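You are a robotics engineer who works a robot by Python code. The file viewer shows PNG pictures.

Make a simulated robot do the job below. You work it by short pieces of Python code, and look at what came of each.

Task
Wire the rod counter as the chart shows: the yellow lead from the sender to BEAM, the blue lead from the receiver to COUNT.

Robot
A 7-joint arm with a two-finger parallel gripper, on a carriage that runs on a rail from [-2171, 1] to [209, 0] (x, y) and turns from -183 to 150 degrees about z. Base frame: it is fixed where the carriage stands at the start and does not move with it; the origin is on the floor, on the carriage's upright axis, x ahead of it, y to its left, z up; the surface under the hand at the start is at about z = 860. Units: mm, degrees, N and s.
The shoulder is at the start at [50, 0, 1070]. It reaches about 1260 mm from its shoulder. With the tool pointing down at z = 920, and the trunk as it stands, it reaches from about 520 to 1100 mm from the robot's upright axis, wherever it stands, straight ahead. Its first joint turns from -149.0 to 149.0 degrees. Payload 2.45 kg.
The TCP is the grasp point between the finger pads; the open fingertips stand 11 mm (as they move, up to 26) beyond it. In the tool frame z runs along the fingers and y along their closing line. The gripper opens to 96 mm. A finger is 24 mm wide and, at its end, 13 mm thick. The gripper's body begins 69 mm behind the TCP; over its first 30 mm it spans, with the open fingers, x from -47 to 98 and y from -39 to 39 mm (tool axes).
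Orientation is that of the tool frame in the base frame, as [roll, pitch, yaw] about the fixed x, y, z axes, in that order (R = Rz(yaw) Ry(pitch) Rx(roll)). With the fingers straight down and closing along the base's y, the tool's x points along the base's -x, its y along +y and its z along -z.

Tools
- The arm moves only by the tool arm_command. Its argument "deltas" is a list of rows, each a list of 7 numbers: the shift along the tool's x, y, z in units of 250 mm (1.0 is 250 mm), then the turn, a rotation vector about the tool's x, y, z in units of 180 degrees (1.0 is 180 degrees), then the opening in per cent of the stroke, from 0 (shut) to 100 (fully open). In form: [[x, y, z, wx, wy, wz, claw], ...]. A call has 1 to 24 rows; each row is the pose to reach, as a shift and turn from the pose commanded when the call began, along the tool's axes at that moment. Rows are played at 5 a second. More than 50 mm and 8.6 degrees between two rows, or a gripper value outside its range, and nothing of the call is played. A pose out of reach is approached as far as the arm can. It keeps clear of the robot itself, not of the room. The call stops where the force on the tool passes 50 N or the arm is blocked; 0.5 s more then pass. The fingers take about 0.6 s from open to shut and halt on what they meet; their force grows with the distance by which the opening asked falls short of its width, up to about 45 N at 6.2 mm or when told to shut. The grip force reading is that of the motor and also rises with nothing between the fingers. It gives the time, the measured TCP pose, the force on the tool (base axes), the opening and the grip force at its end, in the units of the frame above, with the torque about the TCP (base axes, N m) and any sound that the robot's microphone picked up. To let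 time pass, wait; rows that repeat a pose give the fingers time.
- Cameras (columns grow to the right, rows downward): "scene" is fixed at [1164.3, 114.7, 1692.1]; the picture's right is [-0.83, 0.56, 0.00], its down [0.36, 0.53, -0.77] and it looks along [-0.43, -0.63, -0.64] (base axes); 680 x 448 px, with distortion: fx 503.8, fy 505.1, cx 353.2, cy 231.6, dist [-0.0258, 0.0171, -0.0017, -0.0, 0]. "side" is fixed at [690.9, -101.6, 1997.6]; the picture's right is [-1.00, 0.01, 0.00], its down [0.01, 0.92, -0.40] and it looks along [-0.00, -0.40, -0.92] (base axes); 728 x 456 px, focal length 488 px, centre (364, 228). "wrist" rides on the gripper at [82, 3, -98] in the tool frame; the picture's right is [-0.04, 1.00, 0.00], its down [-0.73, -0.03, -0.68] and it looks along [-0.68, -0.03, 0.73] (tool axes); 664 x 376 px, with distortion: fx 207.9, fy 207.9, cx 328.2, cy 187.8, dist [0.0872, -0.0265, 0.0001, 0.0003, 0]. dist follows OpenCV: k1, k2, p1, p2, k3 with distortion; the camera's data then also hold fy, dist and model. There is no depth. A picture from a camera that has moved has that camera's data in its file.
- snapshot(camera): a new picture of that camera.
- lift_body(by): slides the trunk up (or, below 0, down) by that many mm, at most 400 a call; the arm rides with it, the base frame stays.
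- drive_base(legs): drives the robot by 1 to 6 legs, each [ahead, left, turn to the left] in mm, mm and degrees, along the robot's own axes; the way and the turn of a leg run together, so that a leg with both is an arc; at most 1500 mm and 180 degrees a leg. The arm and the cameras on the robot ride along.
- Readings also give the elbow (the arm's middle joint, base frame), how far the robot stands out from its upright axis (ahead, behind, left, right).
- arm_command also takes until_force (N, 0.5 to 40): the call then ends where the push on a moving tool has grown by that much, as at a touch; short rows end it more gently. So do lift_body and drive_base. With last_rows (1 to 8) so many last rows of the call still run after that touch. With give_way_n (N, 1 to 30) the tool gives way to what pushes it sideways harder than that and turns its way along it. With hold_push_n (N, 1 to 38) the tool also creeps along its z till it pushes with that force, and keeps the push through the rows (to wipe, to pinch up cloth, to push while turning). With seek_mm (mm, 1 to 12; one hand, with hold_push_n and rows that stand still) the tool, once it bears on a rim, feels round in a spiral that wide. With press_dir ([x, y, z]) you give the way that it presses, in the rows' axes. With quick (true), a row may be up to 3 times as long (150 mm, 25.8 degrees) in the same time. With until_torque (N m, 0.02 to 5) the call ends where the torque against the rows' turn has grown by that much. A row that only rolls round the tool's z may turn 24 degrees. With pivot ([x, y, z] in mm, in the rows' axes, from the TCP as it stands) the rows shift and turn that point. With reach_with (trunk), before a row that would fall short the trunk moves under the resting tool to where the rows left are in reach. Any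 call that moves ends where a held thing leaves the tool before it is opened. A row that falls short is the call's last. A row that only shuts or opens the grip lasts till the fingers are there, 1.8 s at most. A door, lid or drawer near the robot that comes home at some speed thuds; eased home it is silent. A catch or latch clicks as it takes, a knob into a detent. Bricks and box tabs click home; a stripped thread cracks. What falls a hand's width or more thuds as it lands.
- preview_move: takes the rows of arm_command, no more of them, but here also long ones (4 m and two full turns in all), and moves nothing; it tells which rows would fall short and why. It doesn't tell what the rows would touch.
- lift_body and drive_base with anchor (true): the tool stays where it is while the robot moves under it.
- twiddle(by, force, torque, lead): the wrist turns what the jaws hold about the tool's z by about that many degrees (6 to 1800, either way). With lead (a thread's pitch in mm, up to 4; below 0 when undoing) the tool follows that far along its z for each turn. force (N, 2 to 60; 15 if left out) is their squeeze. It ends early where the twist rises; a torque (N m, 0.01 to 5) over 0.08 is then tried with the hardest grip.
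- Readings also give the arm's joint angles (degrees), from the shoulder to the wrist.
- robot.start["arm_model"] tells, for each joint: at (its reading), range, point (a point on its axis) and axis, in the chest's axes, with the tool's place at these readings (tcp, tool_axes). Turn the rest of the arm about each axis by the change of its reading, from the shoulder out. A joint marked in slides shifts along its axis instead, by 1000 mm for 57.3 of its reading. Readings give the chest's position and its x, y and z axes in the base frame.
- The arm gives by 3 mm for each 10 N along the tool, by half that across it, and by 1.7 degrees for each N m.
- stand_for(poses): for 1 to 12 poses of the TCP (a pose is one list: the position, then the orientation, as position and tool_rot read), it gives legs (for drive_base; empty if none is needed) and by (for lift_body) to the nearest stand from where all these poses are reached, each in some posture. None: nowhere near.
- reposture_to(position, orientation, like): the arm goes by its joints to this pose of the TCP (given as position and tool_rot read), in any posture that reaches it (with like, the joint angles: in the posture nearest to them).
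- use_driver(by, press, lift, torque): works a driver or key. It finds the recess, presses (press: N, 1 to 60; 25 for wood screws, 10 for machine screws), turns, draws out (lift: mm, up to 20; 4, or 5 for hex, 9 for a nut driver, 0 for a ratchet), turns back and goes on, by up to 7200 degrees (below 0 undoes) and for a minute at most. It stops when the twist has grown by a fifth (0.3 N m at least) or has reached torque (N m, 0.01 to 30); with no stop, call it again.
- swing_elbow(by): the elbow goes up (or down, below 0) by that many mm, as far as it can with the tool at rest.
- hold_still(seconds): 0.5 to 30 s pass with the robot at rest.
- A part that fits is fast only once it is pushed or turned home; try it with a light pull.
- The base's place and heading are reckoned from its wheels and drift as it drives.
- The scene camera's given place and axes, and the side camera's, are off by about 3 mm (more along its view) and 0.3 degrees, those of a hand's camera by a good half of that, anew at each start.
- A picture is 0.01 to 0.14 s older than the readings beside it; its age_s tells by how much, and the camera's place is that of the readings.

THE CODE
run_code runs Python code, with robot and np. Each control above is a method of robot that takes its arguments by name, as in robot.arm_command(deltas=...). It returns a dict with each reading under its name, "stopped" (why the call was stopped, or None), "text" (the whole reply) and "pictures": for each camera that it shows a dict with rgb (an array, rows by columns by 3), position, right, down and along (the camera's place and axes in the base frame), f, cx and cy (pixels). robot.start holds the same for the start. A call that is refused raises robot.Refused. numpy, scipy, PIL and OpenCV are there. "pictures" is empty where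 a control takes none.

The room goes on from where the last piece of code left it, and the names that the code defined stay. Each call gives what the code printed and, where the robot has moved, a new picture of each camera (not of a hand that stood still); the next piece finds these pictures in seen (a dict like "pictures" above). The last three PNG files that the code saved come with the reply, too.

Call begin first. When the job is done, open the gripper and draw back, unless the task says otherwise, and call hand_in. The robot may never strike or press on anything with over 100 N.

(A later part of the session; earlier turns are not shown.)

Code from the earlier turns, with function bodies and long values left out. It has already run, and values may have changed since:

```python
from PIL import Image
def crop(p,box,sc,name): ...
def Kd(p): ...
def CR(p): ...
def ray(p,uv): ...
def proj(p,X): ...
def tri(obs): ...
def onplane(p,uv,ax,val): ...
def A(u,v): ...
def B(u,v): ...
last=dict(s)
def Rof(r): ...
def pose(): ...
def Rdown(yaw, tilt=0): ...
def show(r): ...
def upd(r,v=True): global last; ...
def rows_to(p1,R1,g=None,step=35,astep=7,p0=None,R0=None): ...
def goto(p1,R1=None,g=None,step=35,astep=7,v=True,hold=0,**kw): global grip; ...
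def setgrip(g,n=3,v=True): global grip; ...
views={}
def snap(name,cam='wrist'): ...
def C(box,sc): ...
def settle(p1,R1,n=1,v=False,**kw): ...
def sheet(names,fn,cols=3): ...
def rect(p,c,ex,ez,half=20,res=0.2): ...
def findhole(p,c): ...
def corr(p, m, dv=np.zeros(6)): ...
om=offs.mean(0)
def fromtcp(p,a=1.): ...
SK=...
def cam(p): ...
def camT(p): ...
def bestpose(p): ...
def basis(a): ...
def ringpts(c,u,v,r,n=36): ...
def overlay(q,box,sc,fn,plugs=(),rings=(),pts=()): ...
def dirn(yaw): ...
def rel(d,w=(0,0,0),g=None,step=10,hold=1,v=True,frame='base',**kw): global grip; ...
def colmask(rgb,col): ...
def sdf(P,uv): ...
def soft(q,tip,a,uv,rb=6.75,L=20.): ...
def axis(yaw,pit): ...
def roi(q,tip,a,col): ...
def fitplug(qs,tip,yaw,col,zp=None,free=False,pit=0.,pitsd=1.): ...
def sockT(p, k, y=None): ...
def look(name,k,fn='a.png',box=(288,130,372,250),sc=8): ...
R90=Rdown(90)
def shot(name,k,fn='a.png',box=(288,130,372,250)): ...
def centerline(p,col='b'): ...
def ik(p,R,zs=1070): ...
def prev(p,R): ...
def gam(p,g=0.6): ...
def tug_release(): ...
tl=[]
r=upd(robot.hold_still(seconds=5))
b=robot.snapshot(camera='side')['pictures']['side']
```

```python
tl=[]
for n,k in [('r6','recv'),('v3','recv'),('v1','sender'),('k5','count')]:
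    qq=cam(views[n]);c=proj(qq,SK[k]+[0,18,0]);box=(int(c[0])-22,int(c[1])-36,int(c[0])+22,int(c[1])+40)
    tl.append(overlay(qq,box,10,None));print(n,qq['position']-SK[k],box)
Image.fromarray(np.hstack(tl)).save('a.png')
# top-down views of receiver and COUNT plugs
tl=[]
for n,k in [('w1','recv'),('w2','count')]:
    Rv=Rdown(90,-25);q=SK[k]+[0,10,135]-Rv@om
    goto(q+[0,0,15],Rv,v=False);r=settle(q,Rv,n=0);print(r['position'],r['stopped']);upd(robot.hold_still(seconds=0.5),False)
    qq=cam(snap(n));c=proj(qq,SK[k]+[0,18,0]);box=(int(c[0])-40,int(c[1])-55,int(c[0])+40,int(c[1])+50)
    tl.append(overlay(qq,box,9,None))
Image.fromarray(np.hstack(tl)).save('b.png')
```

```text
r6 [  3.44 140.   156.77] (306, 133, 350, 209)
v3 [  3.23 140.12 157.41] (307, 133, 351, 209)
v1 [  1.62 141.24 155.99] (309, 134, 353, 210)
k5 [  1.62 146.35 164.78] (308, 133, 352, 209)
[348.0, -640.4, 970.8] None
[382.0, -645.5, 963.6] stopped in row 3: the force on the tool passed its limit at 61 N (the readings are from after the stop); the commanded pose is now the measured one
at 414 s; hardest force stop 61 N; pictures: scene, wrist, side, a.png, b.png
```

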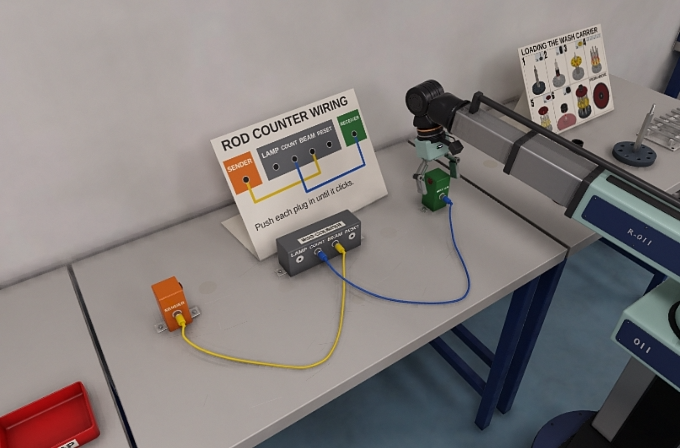

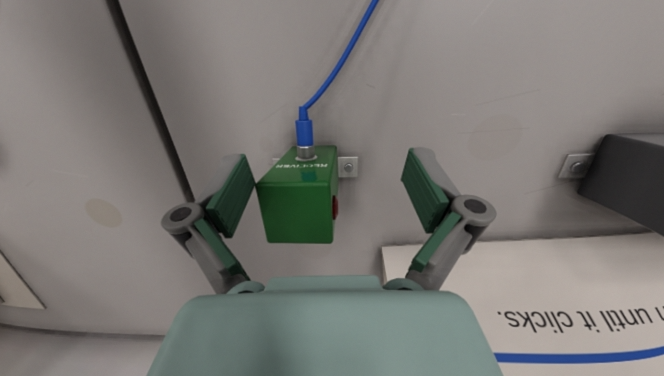

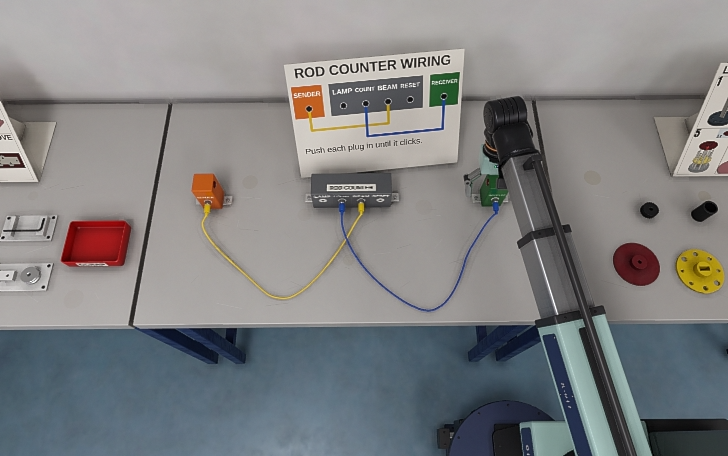

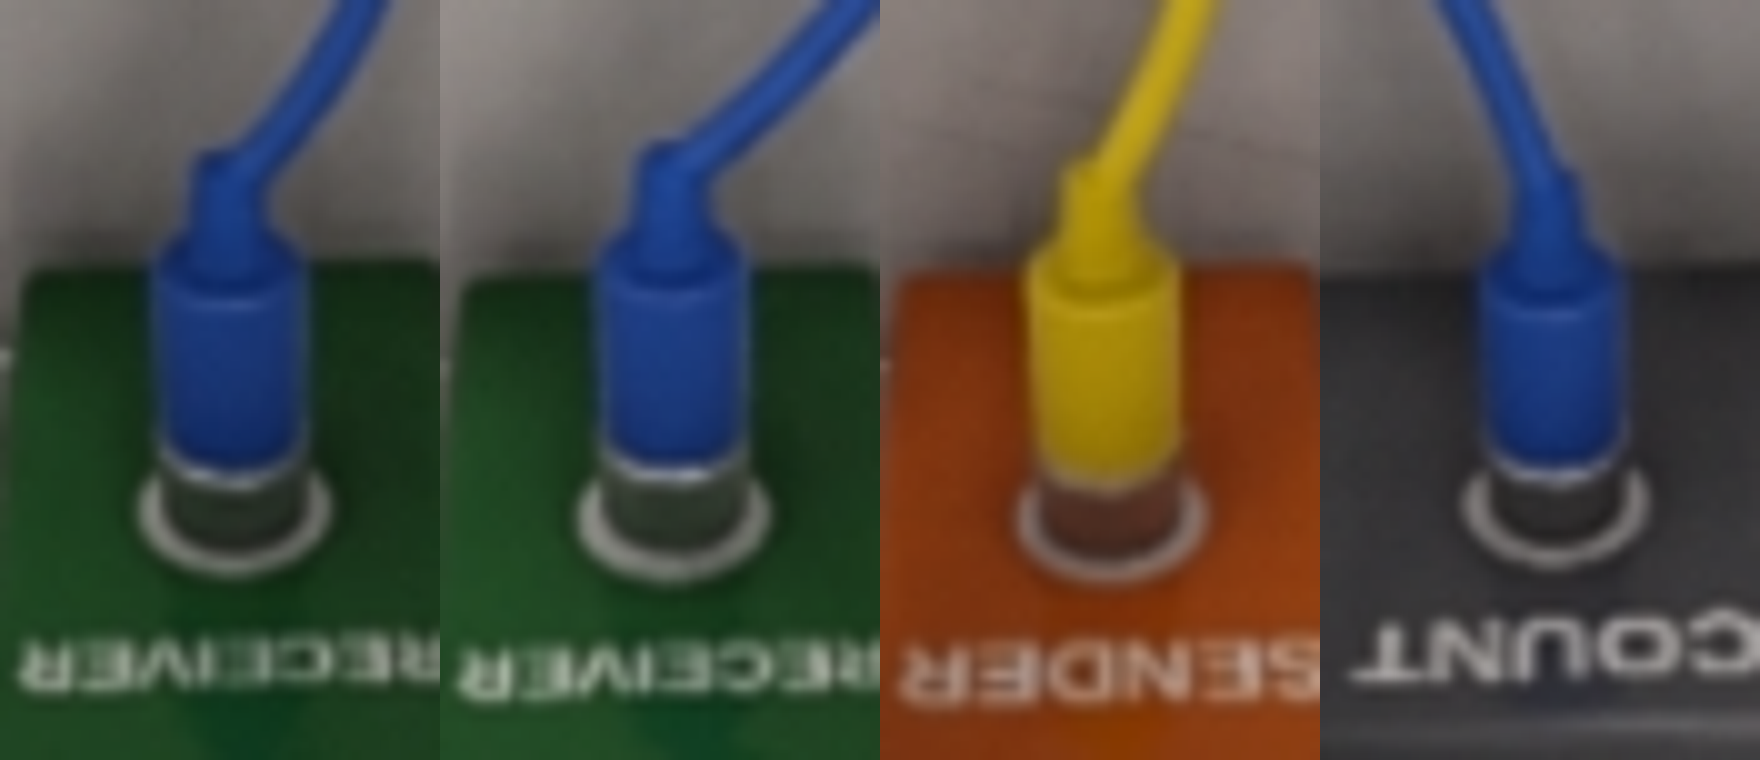

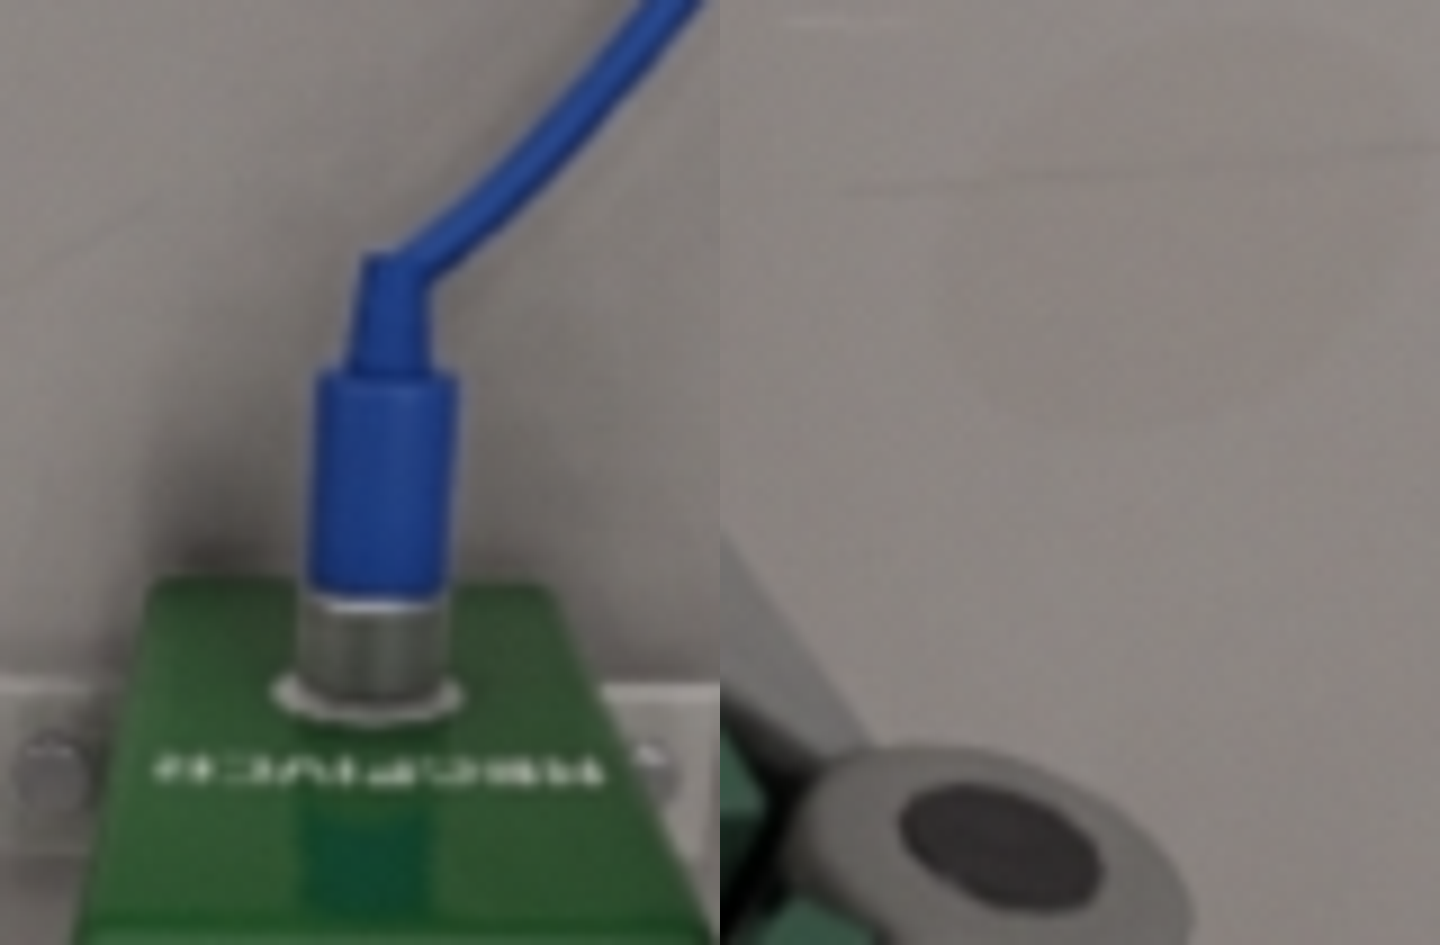

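```python
print(last['contact_force'],last['tool_rot'])
r=rel([-18,0,0],step=3,until_force=6)
r=rel([0,15,70],step=6,until_force=6)
r=goto([358,-590,1000],R90,step=12,astep=4,until_force=8)
r=settle([357,-590,965],R90,n=0,step=10);upd(robot.hold_still(seconds=0.5))
p=snap('v4')
Image.fromarray(np.hstack([overlay(cam(views[n]),(278,120,378,270),6,None,[],[(SK['recv'],[0,1,0])]) for n in ('r6','v3','v4')])).save('a.png')
```

```text
[-14.3, 0.2, 3.1] [-175.6, -17.5, 87.9]
{'t': 416.1, 'position': [367.4, -646.9, 961.5], 'tool_rot': [-176.6, -16.9, 88.5], 'contact_force': [0.6, 0.0, 0.1], 'torque': [-0.03, -0.02, 0.0], 'finger_gap': 96.2, 'gripper_force': 0.0, 'stopped': None}
    ["joints allow a turn about the tool's z of: [160.0, -180.0]", 'stops so far: 2, the hardest at 61 N']
{'t': 418.0, 'position': [369.3, -646.3, 964.5], 'tool_rot': [-176.7, -16.4, 88.8], 'contact_force': [0.6, -1.0, -0.5], 'torque': [0.01, -0.01, -0.02], 'finger_gap': 96.2, 'gripper_force': 0.1, 'stopped': None}
    ['out of reach, approached as far as the arm can: row 2 (row 2: joint 6 at its end (1 is at the shoulder); short by 9.0 mm and 1.0 degrees)', "joints allow a turn about the tool's z of: [160.0, -180.0]", 'stops so far: 2, the hardest at 61 N']
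{'t': 421.2, 'position': [357.8, -589.1, 1000.0], 'tool_rot': [-179.8, 0.1, 90.1], 'contact_force': [0.2, -0.4, 0.1], 'torque': [0.0, 0.0, -0.02], 'finger_gap': 96.2, 'gripper_force': 0.2, 'stopped': None}
    ["joints allow a turn about the tool's z of: [160.0, -180.0]", 'stops so far: 2, the hardest at 61 N']
{'t': 423.4, 'position': [356.9, -589.6, 965.9], 'tool_rot': [180.0, 0.0, 89.7], 'contact_force': [0.9, 0.7, -0.2], 'torque': [-0.03, -0.01, 0.03], 'finger_gap': 96.2, 'gripper_force': 0.0, 'stopped': None}
    ['mean force: [0.16, 0.0, -0.41]', 'stops so far: 2, the hardest at 61 N']
at 423 s; pictures: scene, wrist, side, a.png
```

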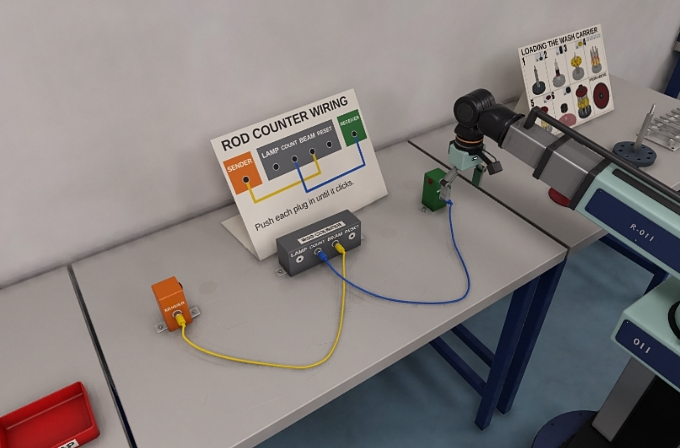

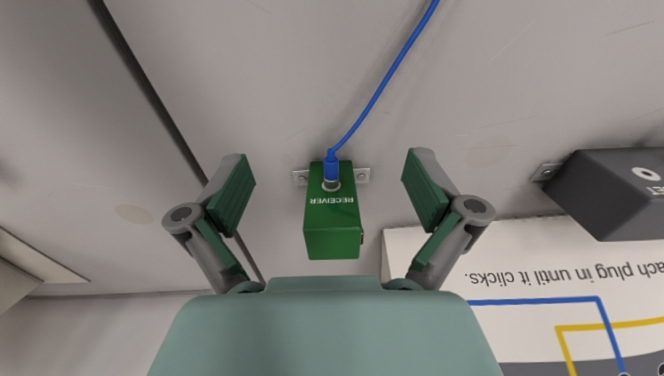

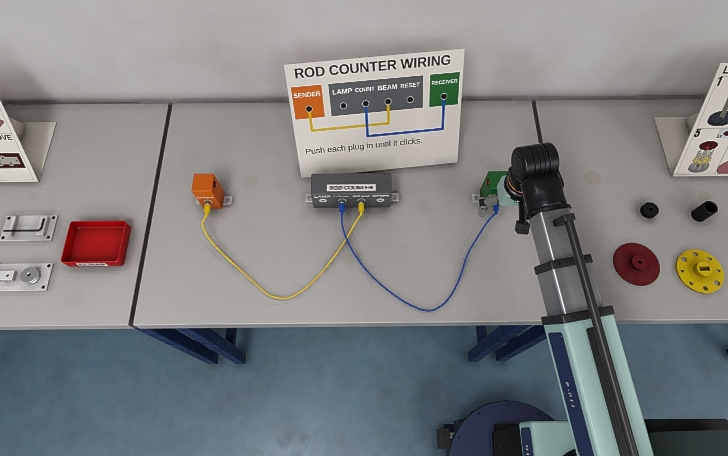

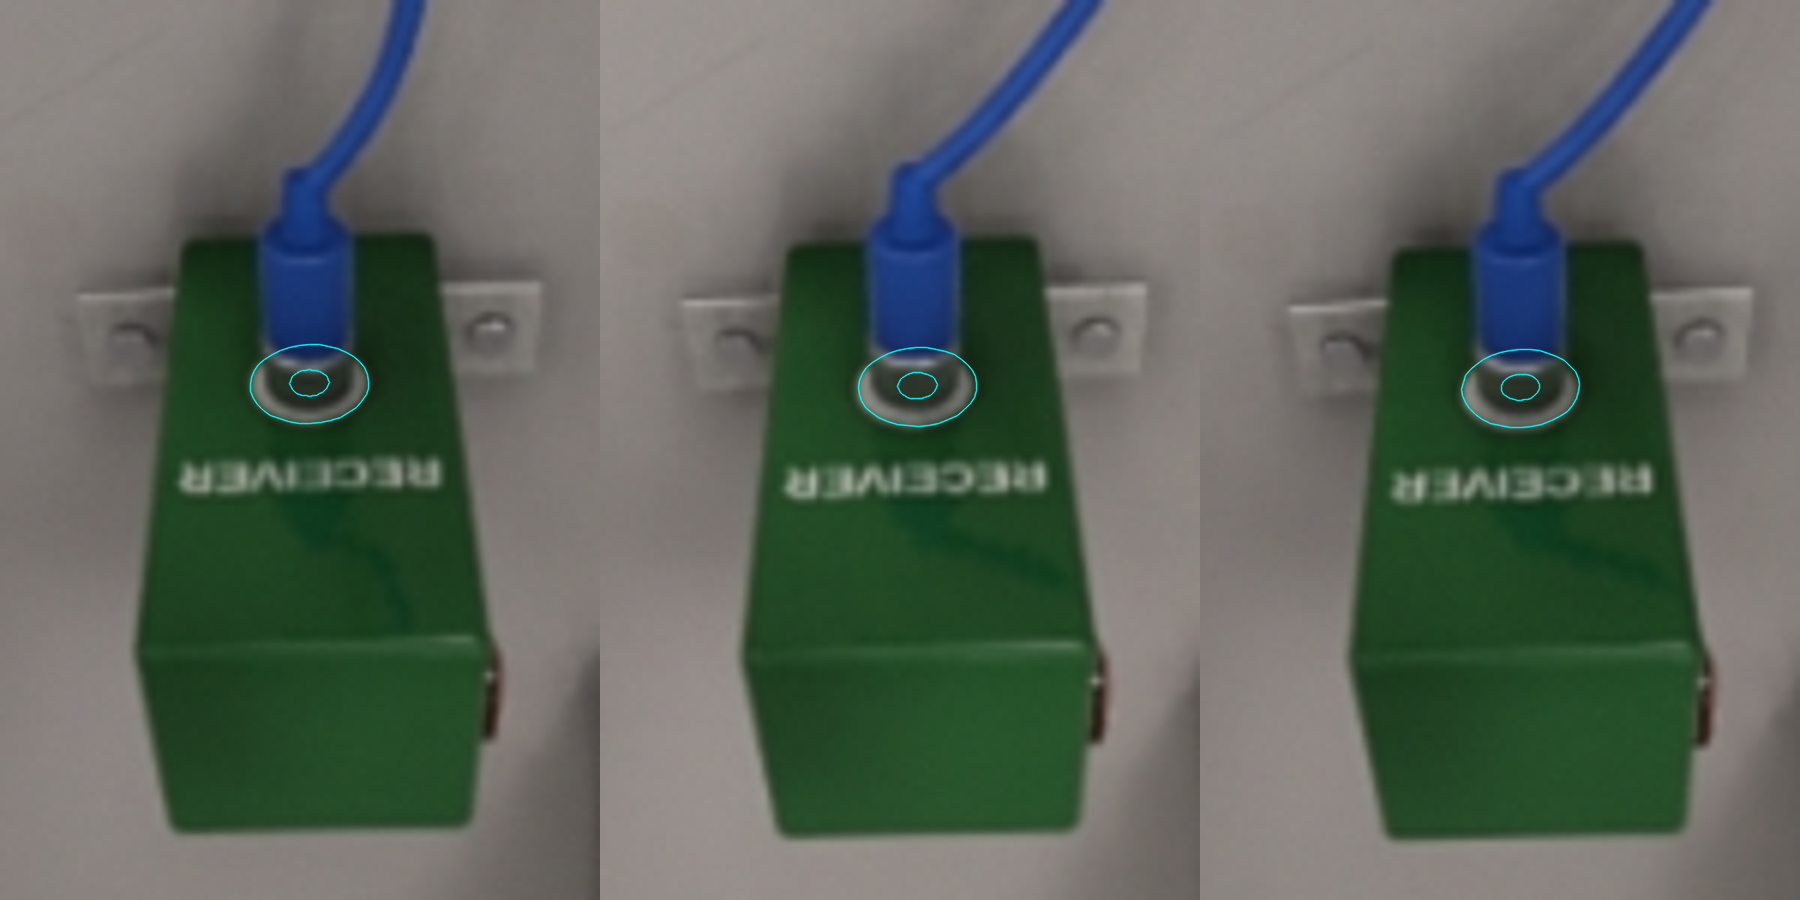

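```python
setgrip(32,3,v=False)
r=goto([358.8,-626,950],R90,step=8,until_force=5)
r=goto([358.8,-626,923.6],R90,step=3,until_force=4,hold=1)
upd(robot.hold_still(seconds=0.5),False)
p=snap('v5');t,R=bestpose(p);print(t)
TIP=np.array([-31.6,-1.4,17.6])
Image.fromarray(np.hstack([overlay(camT(views[n]),(278,120,378,230),7,None,[(TIP,[1,0,0])]) for n in ('v5','r5')])).save('a.png')
```

```text
{'t': 426.9, 'position': [357.5, -626.4, 949.3], 'tool_rot': [180.0, 0.0, 89.7], 'contact_force': [-0.3, -0.1, 0.6], 'torque': [0.02, 0.01, 0.0], 'finger_gap': 30.6, 'gripper_force': 0.1, 'stopped': None}
    ["joints allow a turn about the tool's z of: [160.0, -180.0]", 'stops so far: 2, the hardest at 61 N']
{'t': 429.2, 'position': [360.6, -624.7, 924.3], 'tool_rot': [180.0, -0.1, 90.1], 'contact_force': [-0.2, -0.3, -0.1], 'torque': [-0.03, 0.01, -0.02], 'finger_gap': 30.6, 'gripper_force': 0.1, 'stopped': None}
    ["joints allow a turn about the tool's z of: [160.0, -180.0]", 'stops so far: 2, the hardest at 61 N']
[ 360.61 -624.79  924.48]
at 430 s; pictures: scene, wrist, side, a.png
```

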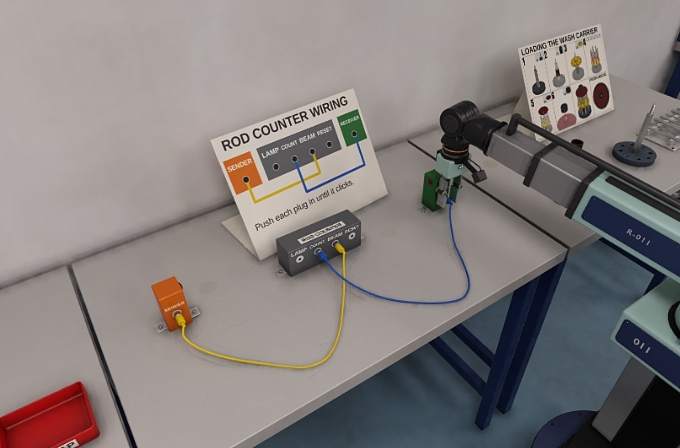

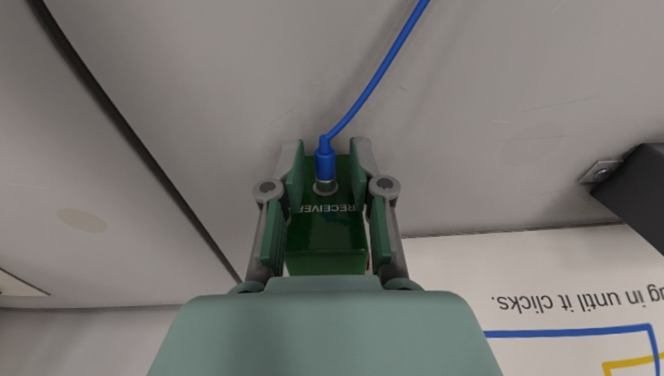

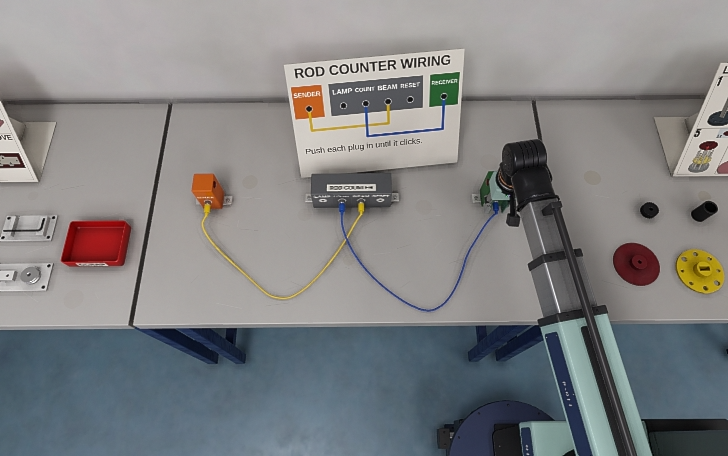

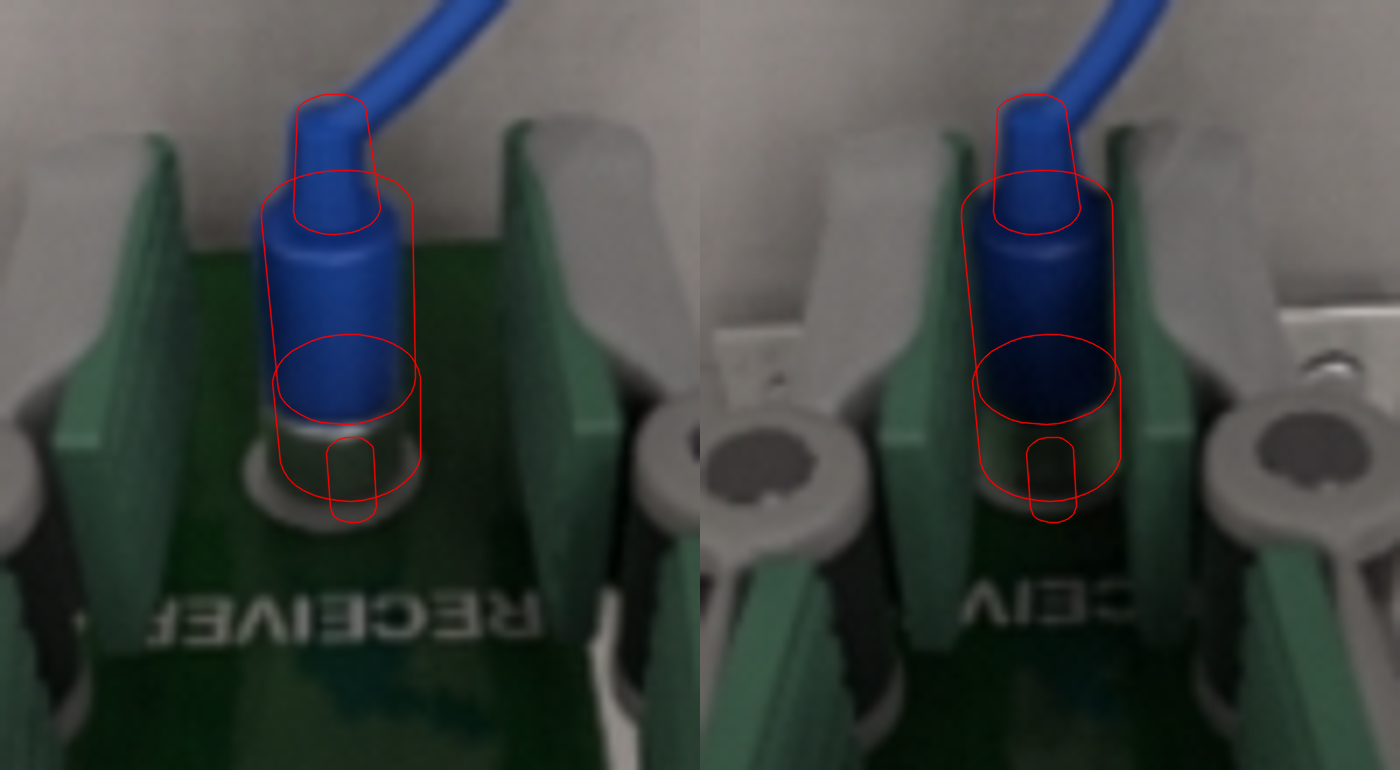

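```python
rel([-1.2,0,-0.5],hold=2)
upd(robot.arm_command(deltas=[[0,0,0,0,0,0,g] for g in (22.,17.,12.,6.,0.,0.)]));grip=0.
y0=last['position'][1]
r=rel([0,-8,0],step=0.5,hold=0,until_force=20)
print('travel',last['position'][1]-y0)
p=snap('v6')
Image.fromarray(np.hstack([overlay(gam(camT(views[n])),(278,120,378,230),7,None) for n in ('v6','r5')])).save('a.png')
```

```text
{'t': 430.3, 'position': [359.3, -625.6, 923.8], 'tool_rot': [180.0, -0.1, 90.1], 'contact_force': [0.0, 0.0, -0.8], 'torque': [0.04, 0.0, 0.02], 'finger_gap': 30.6, 'gripper_force': 0.0, 'stopped': None}
    ['mean force: [-0.24, -0.07, -0.19]', "joints allow a turn about the tool's z of: [160.0, -180.0]", 'stops so far: 2, the hardest at 61 N']
{'t': 432.5, 'position': [358.8, -625.5, 923.7], 'tool_rot': [-179.9, -0.1, 89.9], 'contact_force': [-0.8, 0.6, 0.5], 'torque': [0.02, 0.04, -0.05], 'finger_gap': 13.9, 'gripper_force': 39.3, 'stopped': None}
    ['mean force: [-0.48, 0.21, -0.1]', "joints allow a turn about the tool's z of: [160.0, -180.0]", 'stops so far: 2, the hardest at 61 N']
{'t': 435.9, 'position': [358.6, -627.6, 924.4], 'tool_rot': [-180.0, -1.0, 90.1], 'contact_force': [-2.1, 15.2, 0.2], 'torque': [0.28, 0.06, -0.02], 'finger_gap': 13.9, 'gripper_force': 39.6, 'stopped': None}
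    ["joints allow a turn about the tool's z of: [160.0, -180.0]", 'stops so far: 2, the hardest at 61 N']
travel -2.1000000000000227
at 436 s; pictures: scene, wrist, side, a.png
```

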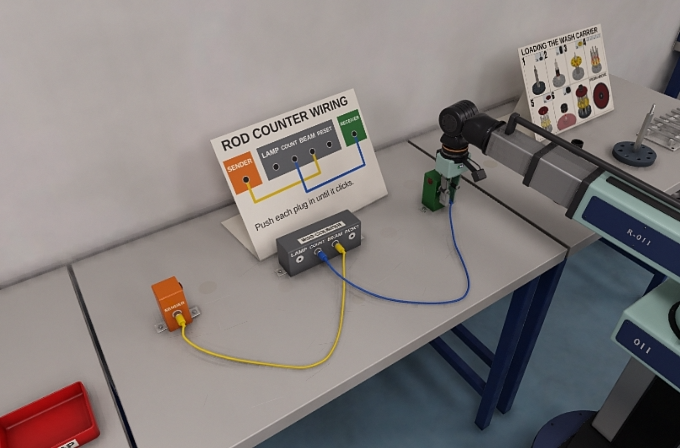

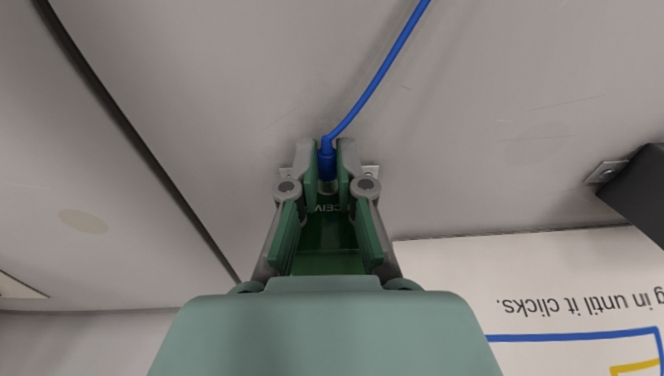

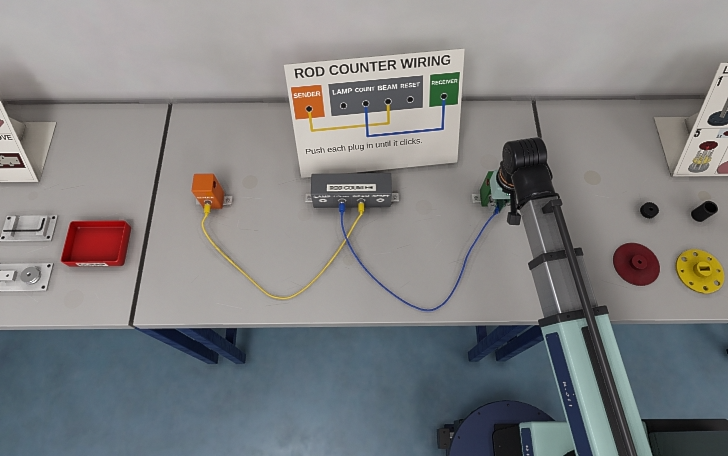

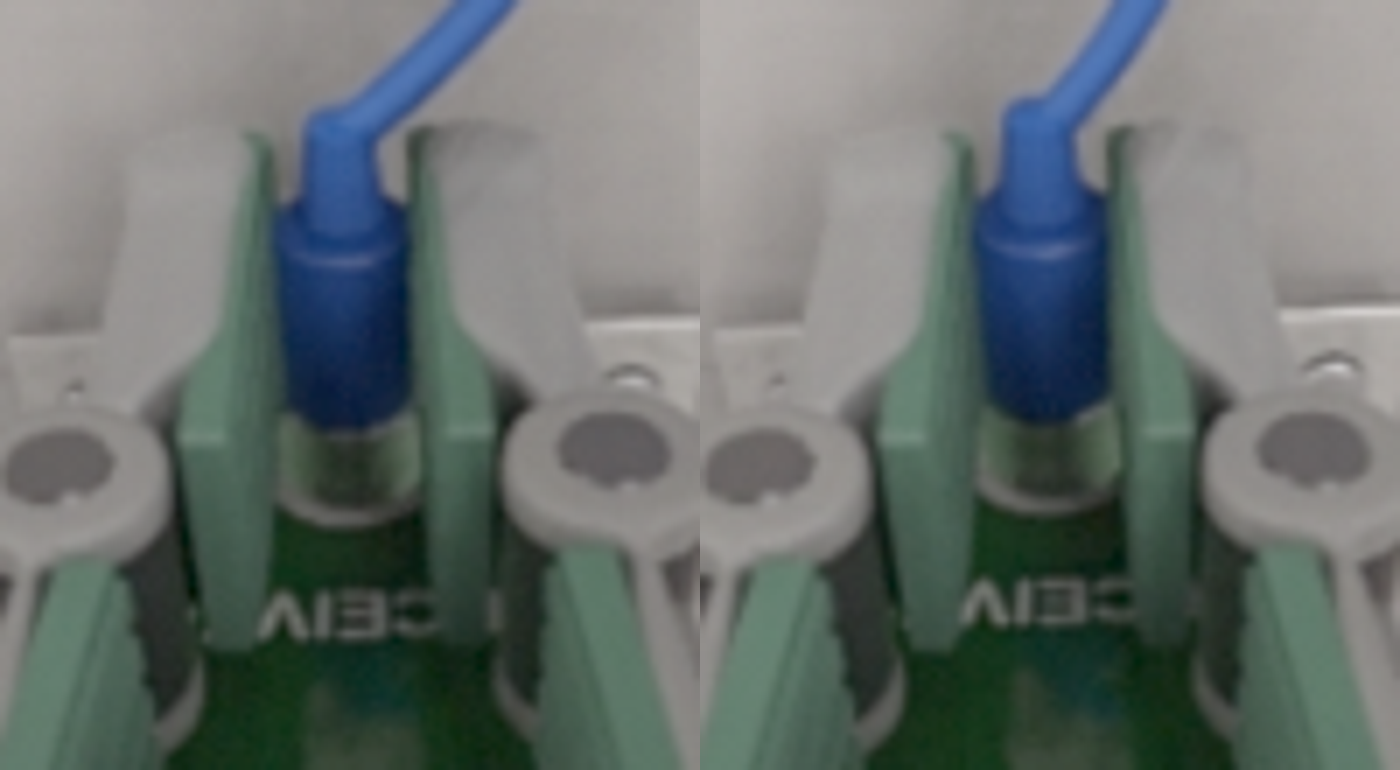

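```python
for i in range(10):
    r=rel([0,1.2,0],hold=3,v=False);print(r['position'],r.get('mean force'),r.get('heard'))
    if r['mean force'][1]<-2.5: break
r=rel([0,-6.5,0],step=0.6,hold=2,until_force=22)
for i in range(8):
    r=rel([0,1.0,0],hold=3,v=False);print(r['position'],r.get('mean force'),r.get('heard'))
    if r['mean force'][1]<3.5: break
setgrip(32,4)
rel([0,3,45],step=8,until_force=6)
r=settle([357,-590,965],R90,n=0,step=10)
setgrip(100,3,v=False);upd(robot.hold_still(seconds=3))
snap('v7')
tl=[]
for n,k in [('r6','recv'),('v4','recv'),('v7','recv'),('v1','sender')]:
    qq=cam(views[n]);c=proj(qq,SK[k]+[0,18,0]);box=(int(c[0])-22,int(c[1])-36,int(c[0])+22,int(c[1])+40)
    tl.append(overlay(qq,box,10,None))
Image.fromarray(np.hstack(tl)).save('a.png')
```

```text
[358.6, -627.6, 924.4] [-1.47, 14.05, -0.07] None
[358.6, -627.6, 924.3] [-1.14, 11.02, -0.17] None
[358.6, -627.6, 924.3] [-2.02, 9.02, -0.03] None
[358.6, -627.5, 924.2] [-1.76, 6.34, 0.1] None
[358.6, -627.4, 924.1] [-1.09, 3.18, 0.16] None
[358.5, -627.3, 924.0] [-0.79, 0.71, 0.14] None
[358.6, -627.2, 923.9] [-1.8, -1.84, 0.14] None
[357.4, -626.3, 922.3] [-0.96, -5.09, 0.02] None
{'t': 445.9, 'position': [357.4, -626.6, 922.8], 'tool_rot': [-179.9, -0.7, 90.0], 'contact_force': [-2.1, 9.0, 0.3], 'torque': [0.23, 0.02, -0.09], 'finger_gap': 13.3, 'gripper_force': 39.6, 'stopped': None}
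    ['mean force: [-2.51, 8.27, 0.01]', "joints allow a turn about the tool's z of: [160.0, -180.0]", 'stops so far: 2, the hardest at 61 N']
[357.4, -626.6, 922.7] [-1.59, 6.13, -0.14] None
[357.4, -626.6, 922.7] [-2.36, 5.68, 0.33] None
[357.4, -626.5, 922.6] [-2.65, 1.1, 0.24] None
{'t': 449.8, 'position': [359.7, -627.0, 923.8], 'tool_rot': [179.7, -0.1, 90.3], 'contact_force': [-1.0, -0.2, 0.7], 'torque': [-0.05, 0.01, 0.0], 'finger_gap': 30.5, 'gripper_force': 0.1, 'stopped': None}
    ['mean force: [-0.75, 0.0, -0.38]', "joints allow a turn about the tool's z of: [160.0, -180.0]", 'stops so far: 2, the hardest at 61 N']
{'t': 452.1, 'position': [358.8, -624.3, 966.9], 'tool_rot': [179.7, -0.1, 90.3], 'contact_force': [0.2, -0.1, 0.2], 'torque': [-0.02, 0.04, -0.03], 'finger_gap': 30.5, 'gripper_force': 0.0, 'stopped': None}
    ["joints allow a turn about the tool's z of: [160.0, -180.0]", 'stops so far: 2, the hardest at 61 N']
{'t': 457.8, 'position': [358.2, -589.9, 967.0], 'tool_rot': [-179.6, 0.0, 89.9], 'contact_force': [-0.4, 0.1, -0.3], 'torque': [-0.01, 0.01, 0.01], 'finger_gap': 96.1, 'gripper_force': 0.0, 'stopped': None}
    ['mean force: [-0.11, 0.08, 0.18]', 'stops so far: 2, the hardest at 61 N']
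at 458 s; pictures: scene, wrist, side, a.png
```

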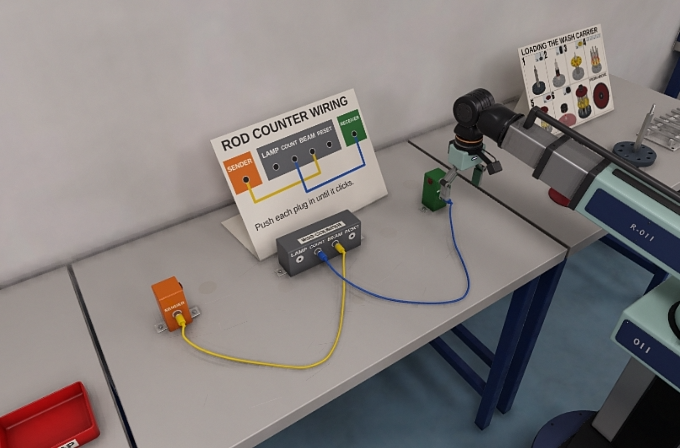

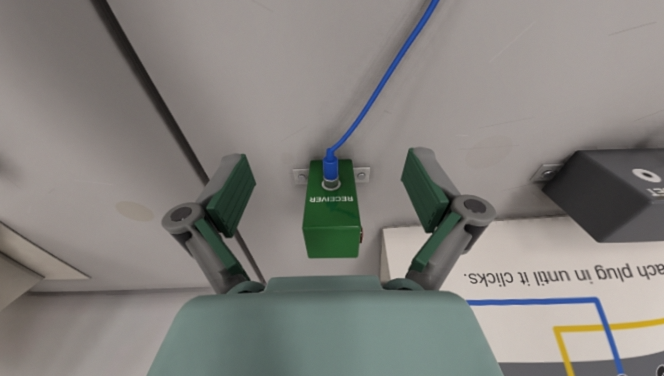

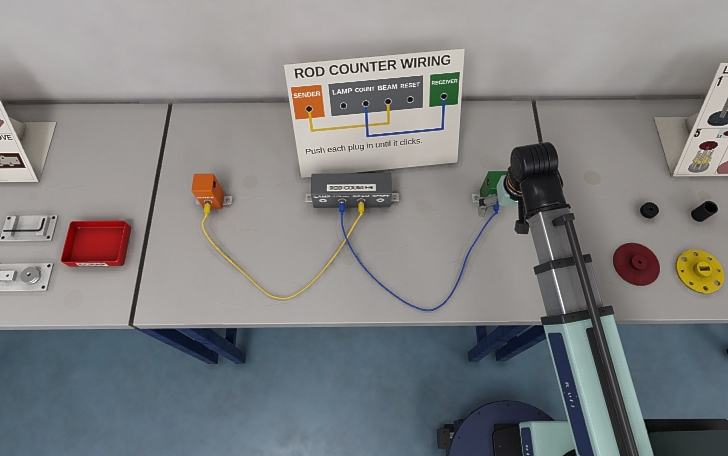

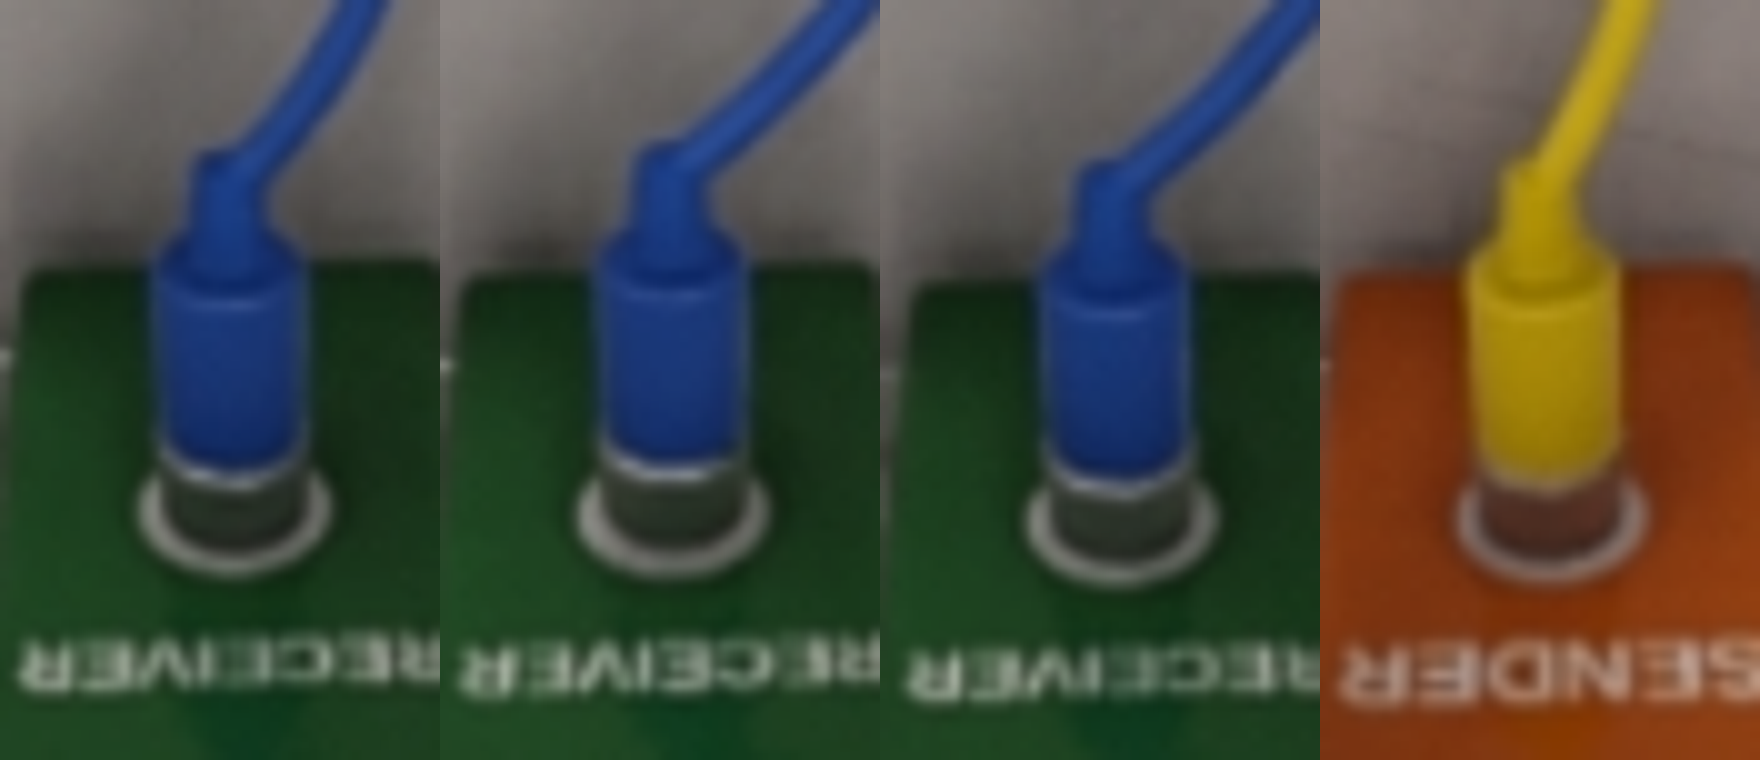

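```python
goto([357,-570,1000],R90,step=12,v=False)
upd(robot.hold_still(seconds=20),False)
tl=[]
for n,q,kk in [('x1',[1077,-590,965],['sender']),('x2',[693,-590,965],['beam']),('x4',[741,-590,965],['count']),('x3',[357,-590,965],['recv'])]:
    r=goto([q[0],-570,1000],R90,step=25,v=False);assert not r['stopped']
    r=settle(q,R90,n=0,step=10);assert not r['stopped'];upd(robot.hold_still(seconds=0.5),False)
    qq=cam(snap(n));k=kk[0]
    c=proj(qq,SK[k]+[0,18,0]);box=(int(c[0])-22,int(c[1])-36,int(c[0])+22,int(c[1])+40)
    tl.append(overlay(qq,box,10,None))
    r=goto([q[0],-570,1000],R90,step=12,v=False);assert not r['stopped']
Image.fromarray(np.hstack(tl)).save('a.png')
goto([320,-560,1095],Rdown(100),step=20,v=False)
r=upd(robot.hold_still(seconds=3))
```

```text
{'t': 512.9, 'position': [319.7, -559.7, 1095.4], 'tool_rot': [179.8, 0.0, 99.6], 'contact_force': [-0.1, -0.2, 0.2], 'torque': [0.01, -0.03, -0.01], 'finger_gap': 96.1, 'gripper_force': 0.0, 'stopped': None}
    ['mean force: [-0.11, 0.12, -0.12]', 'stops so far: 2, the hardest at 61 N']
at 513 s; pictures: scene, wrist, side, a.png
```

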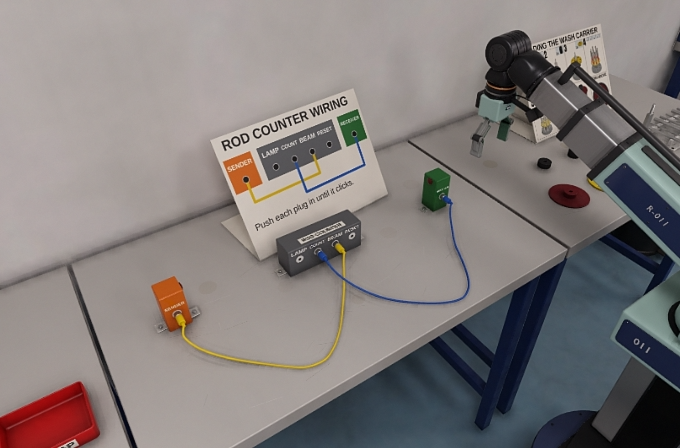

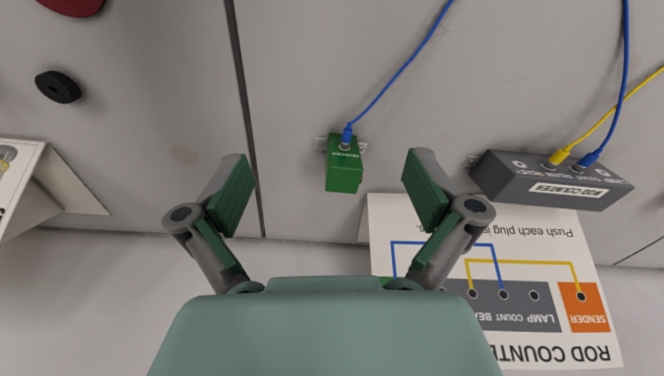

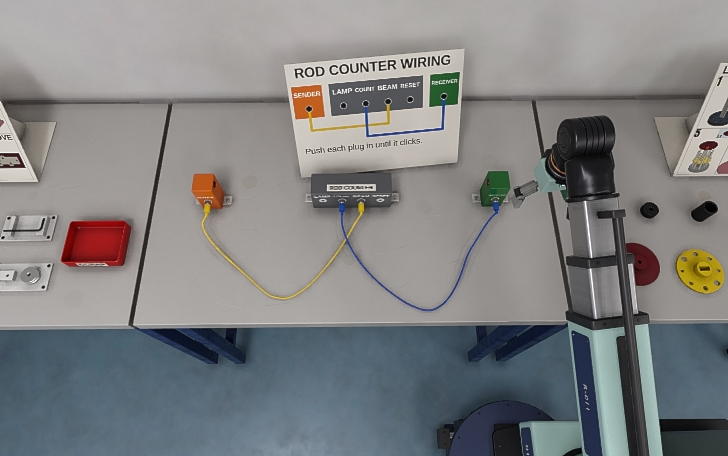

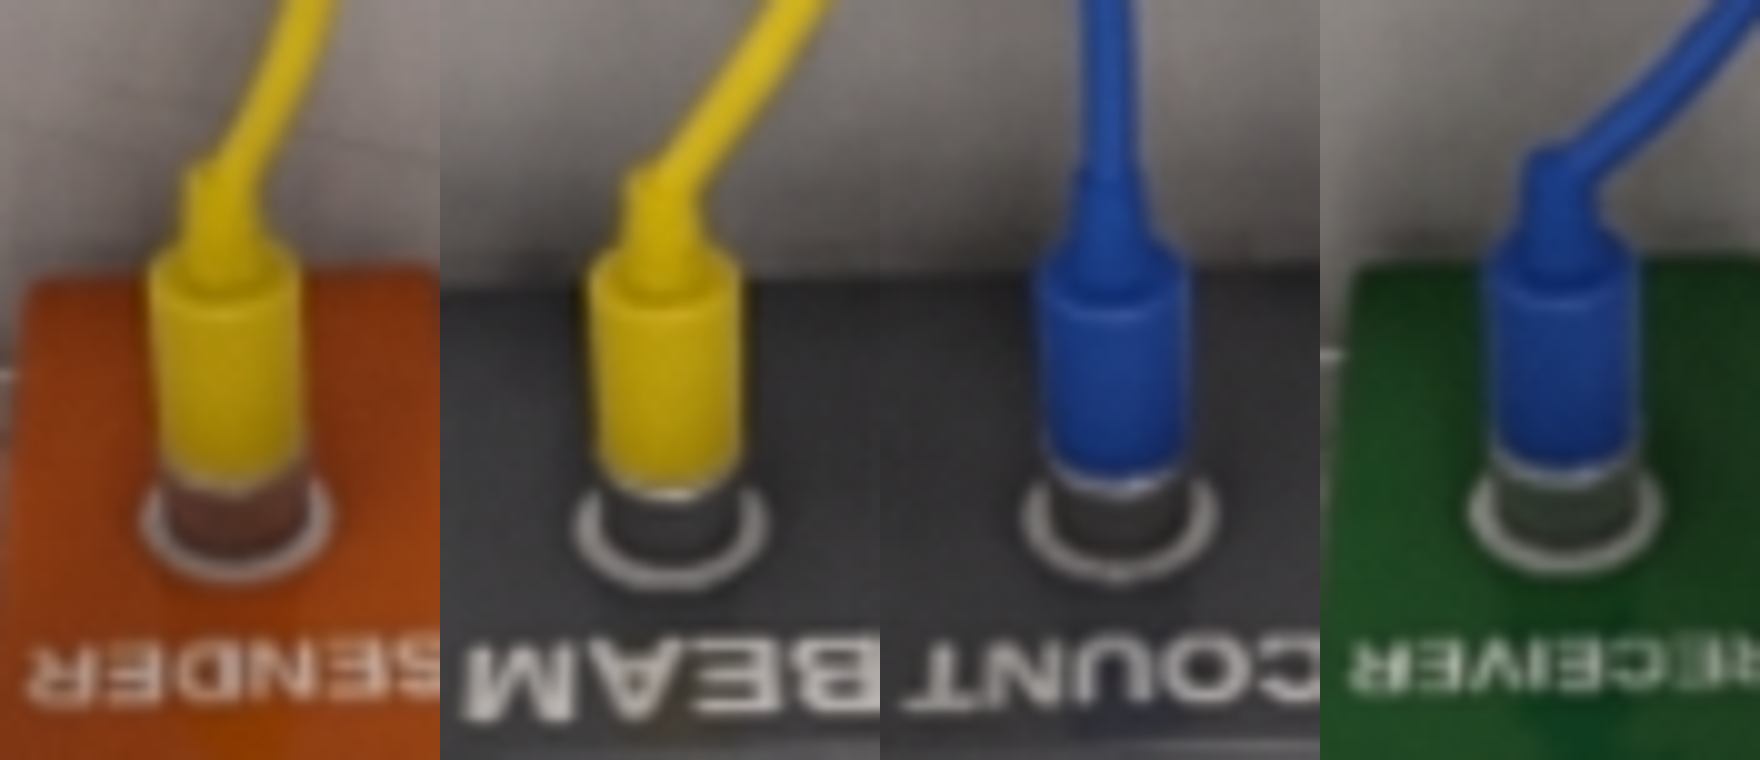

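Request:
hand_in()

```text
Handed in.
```

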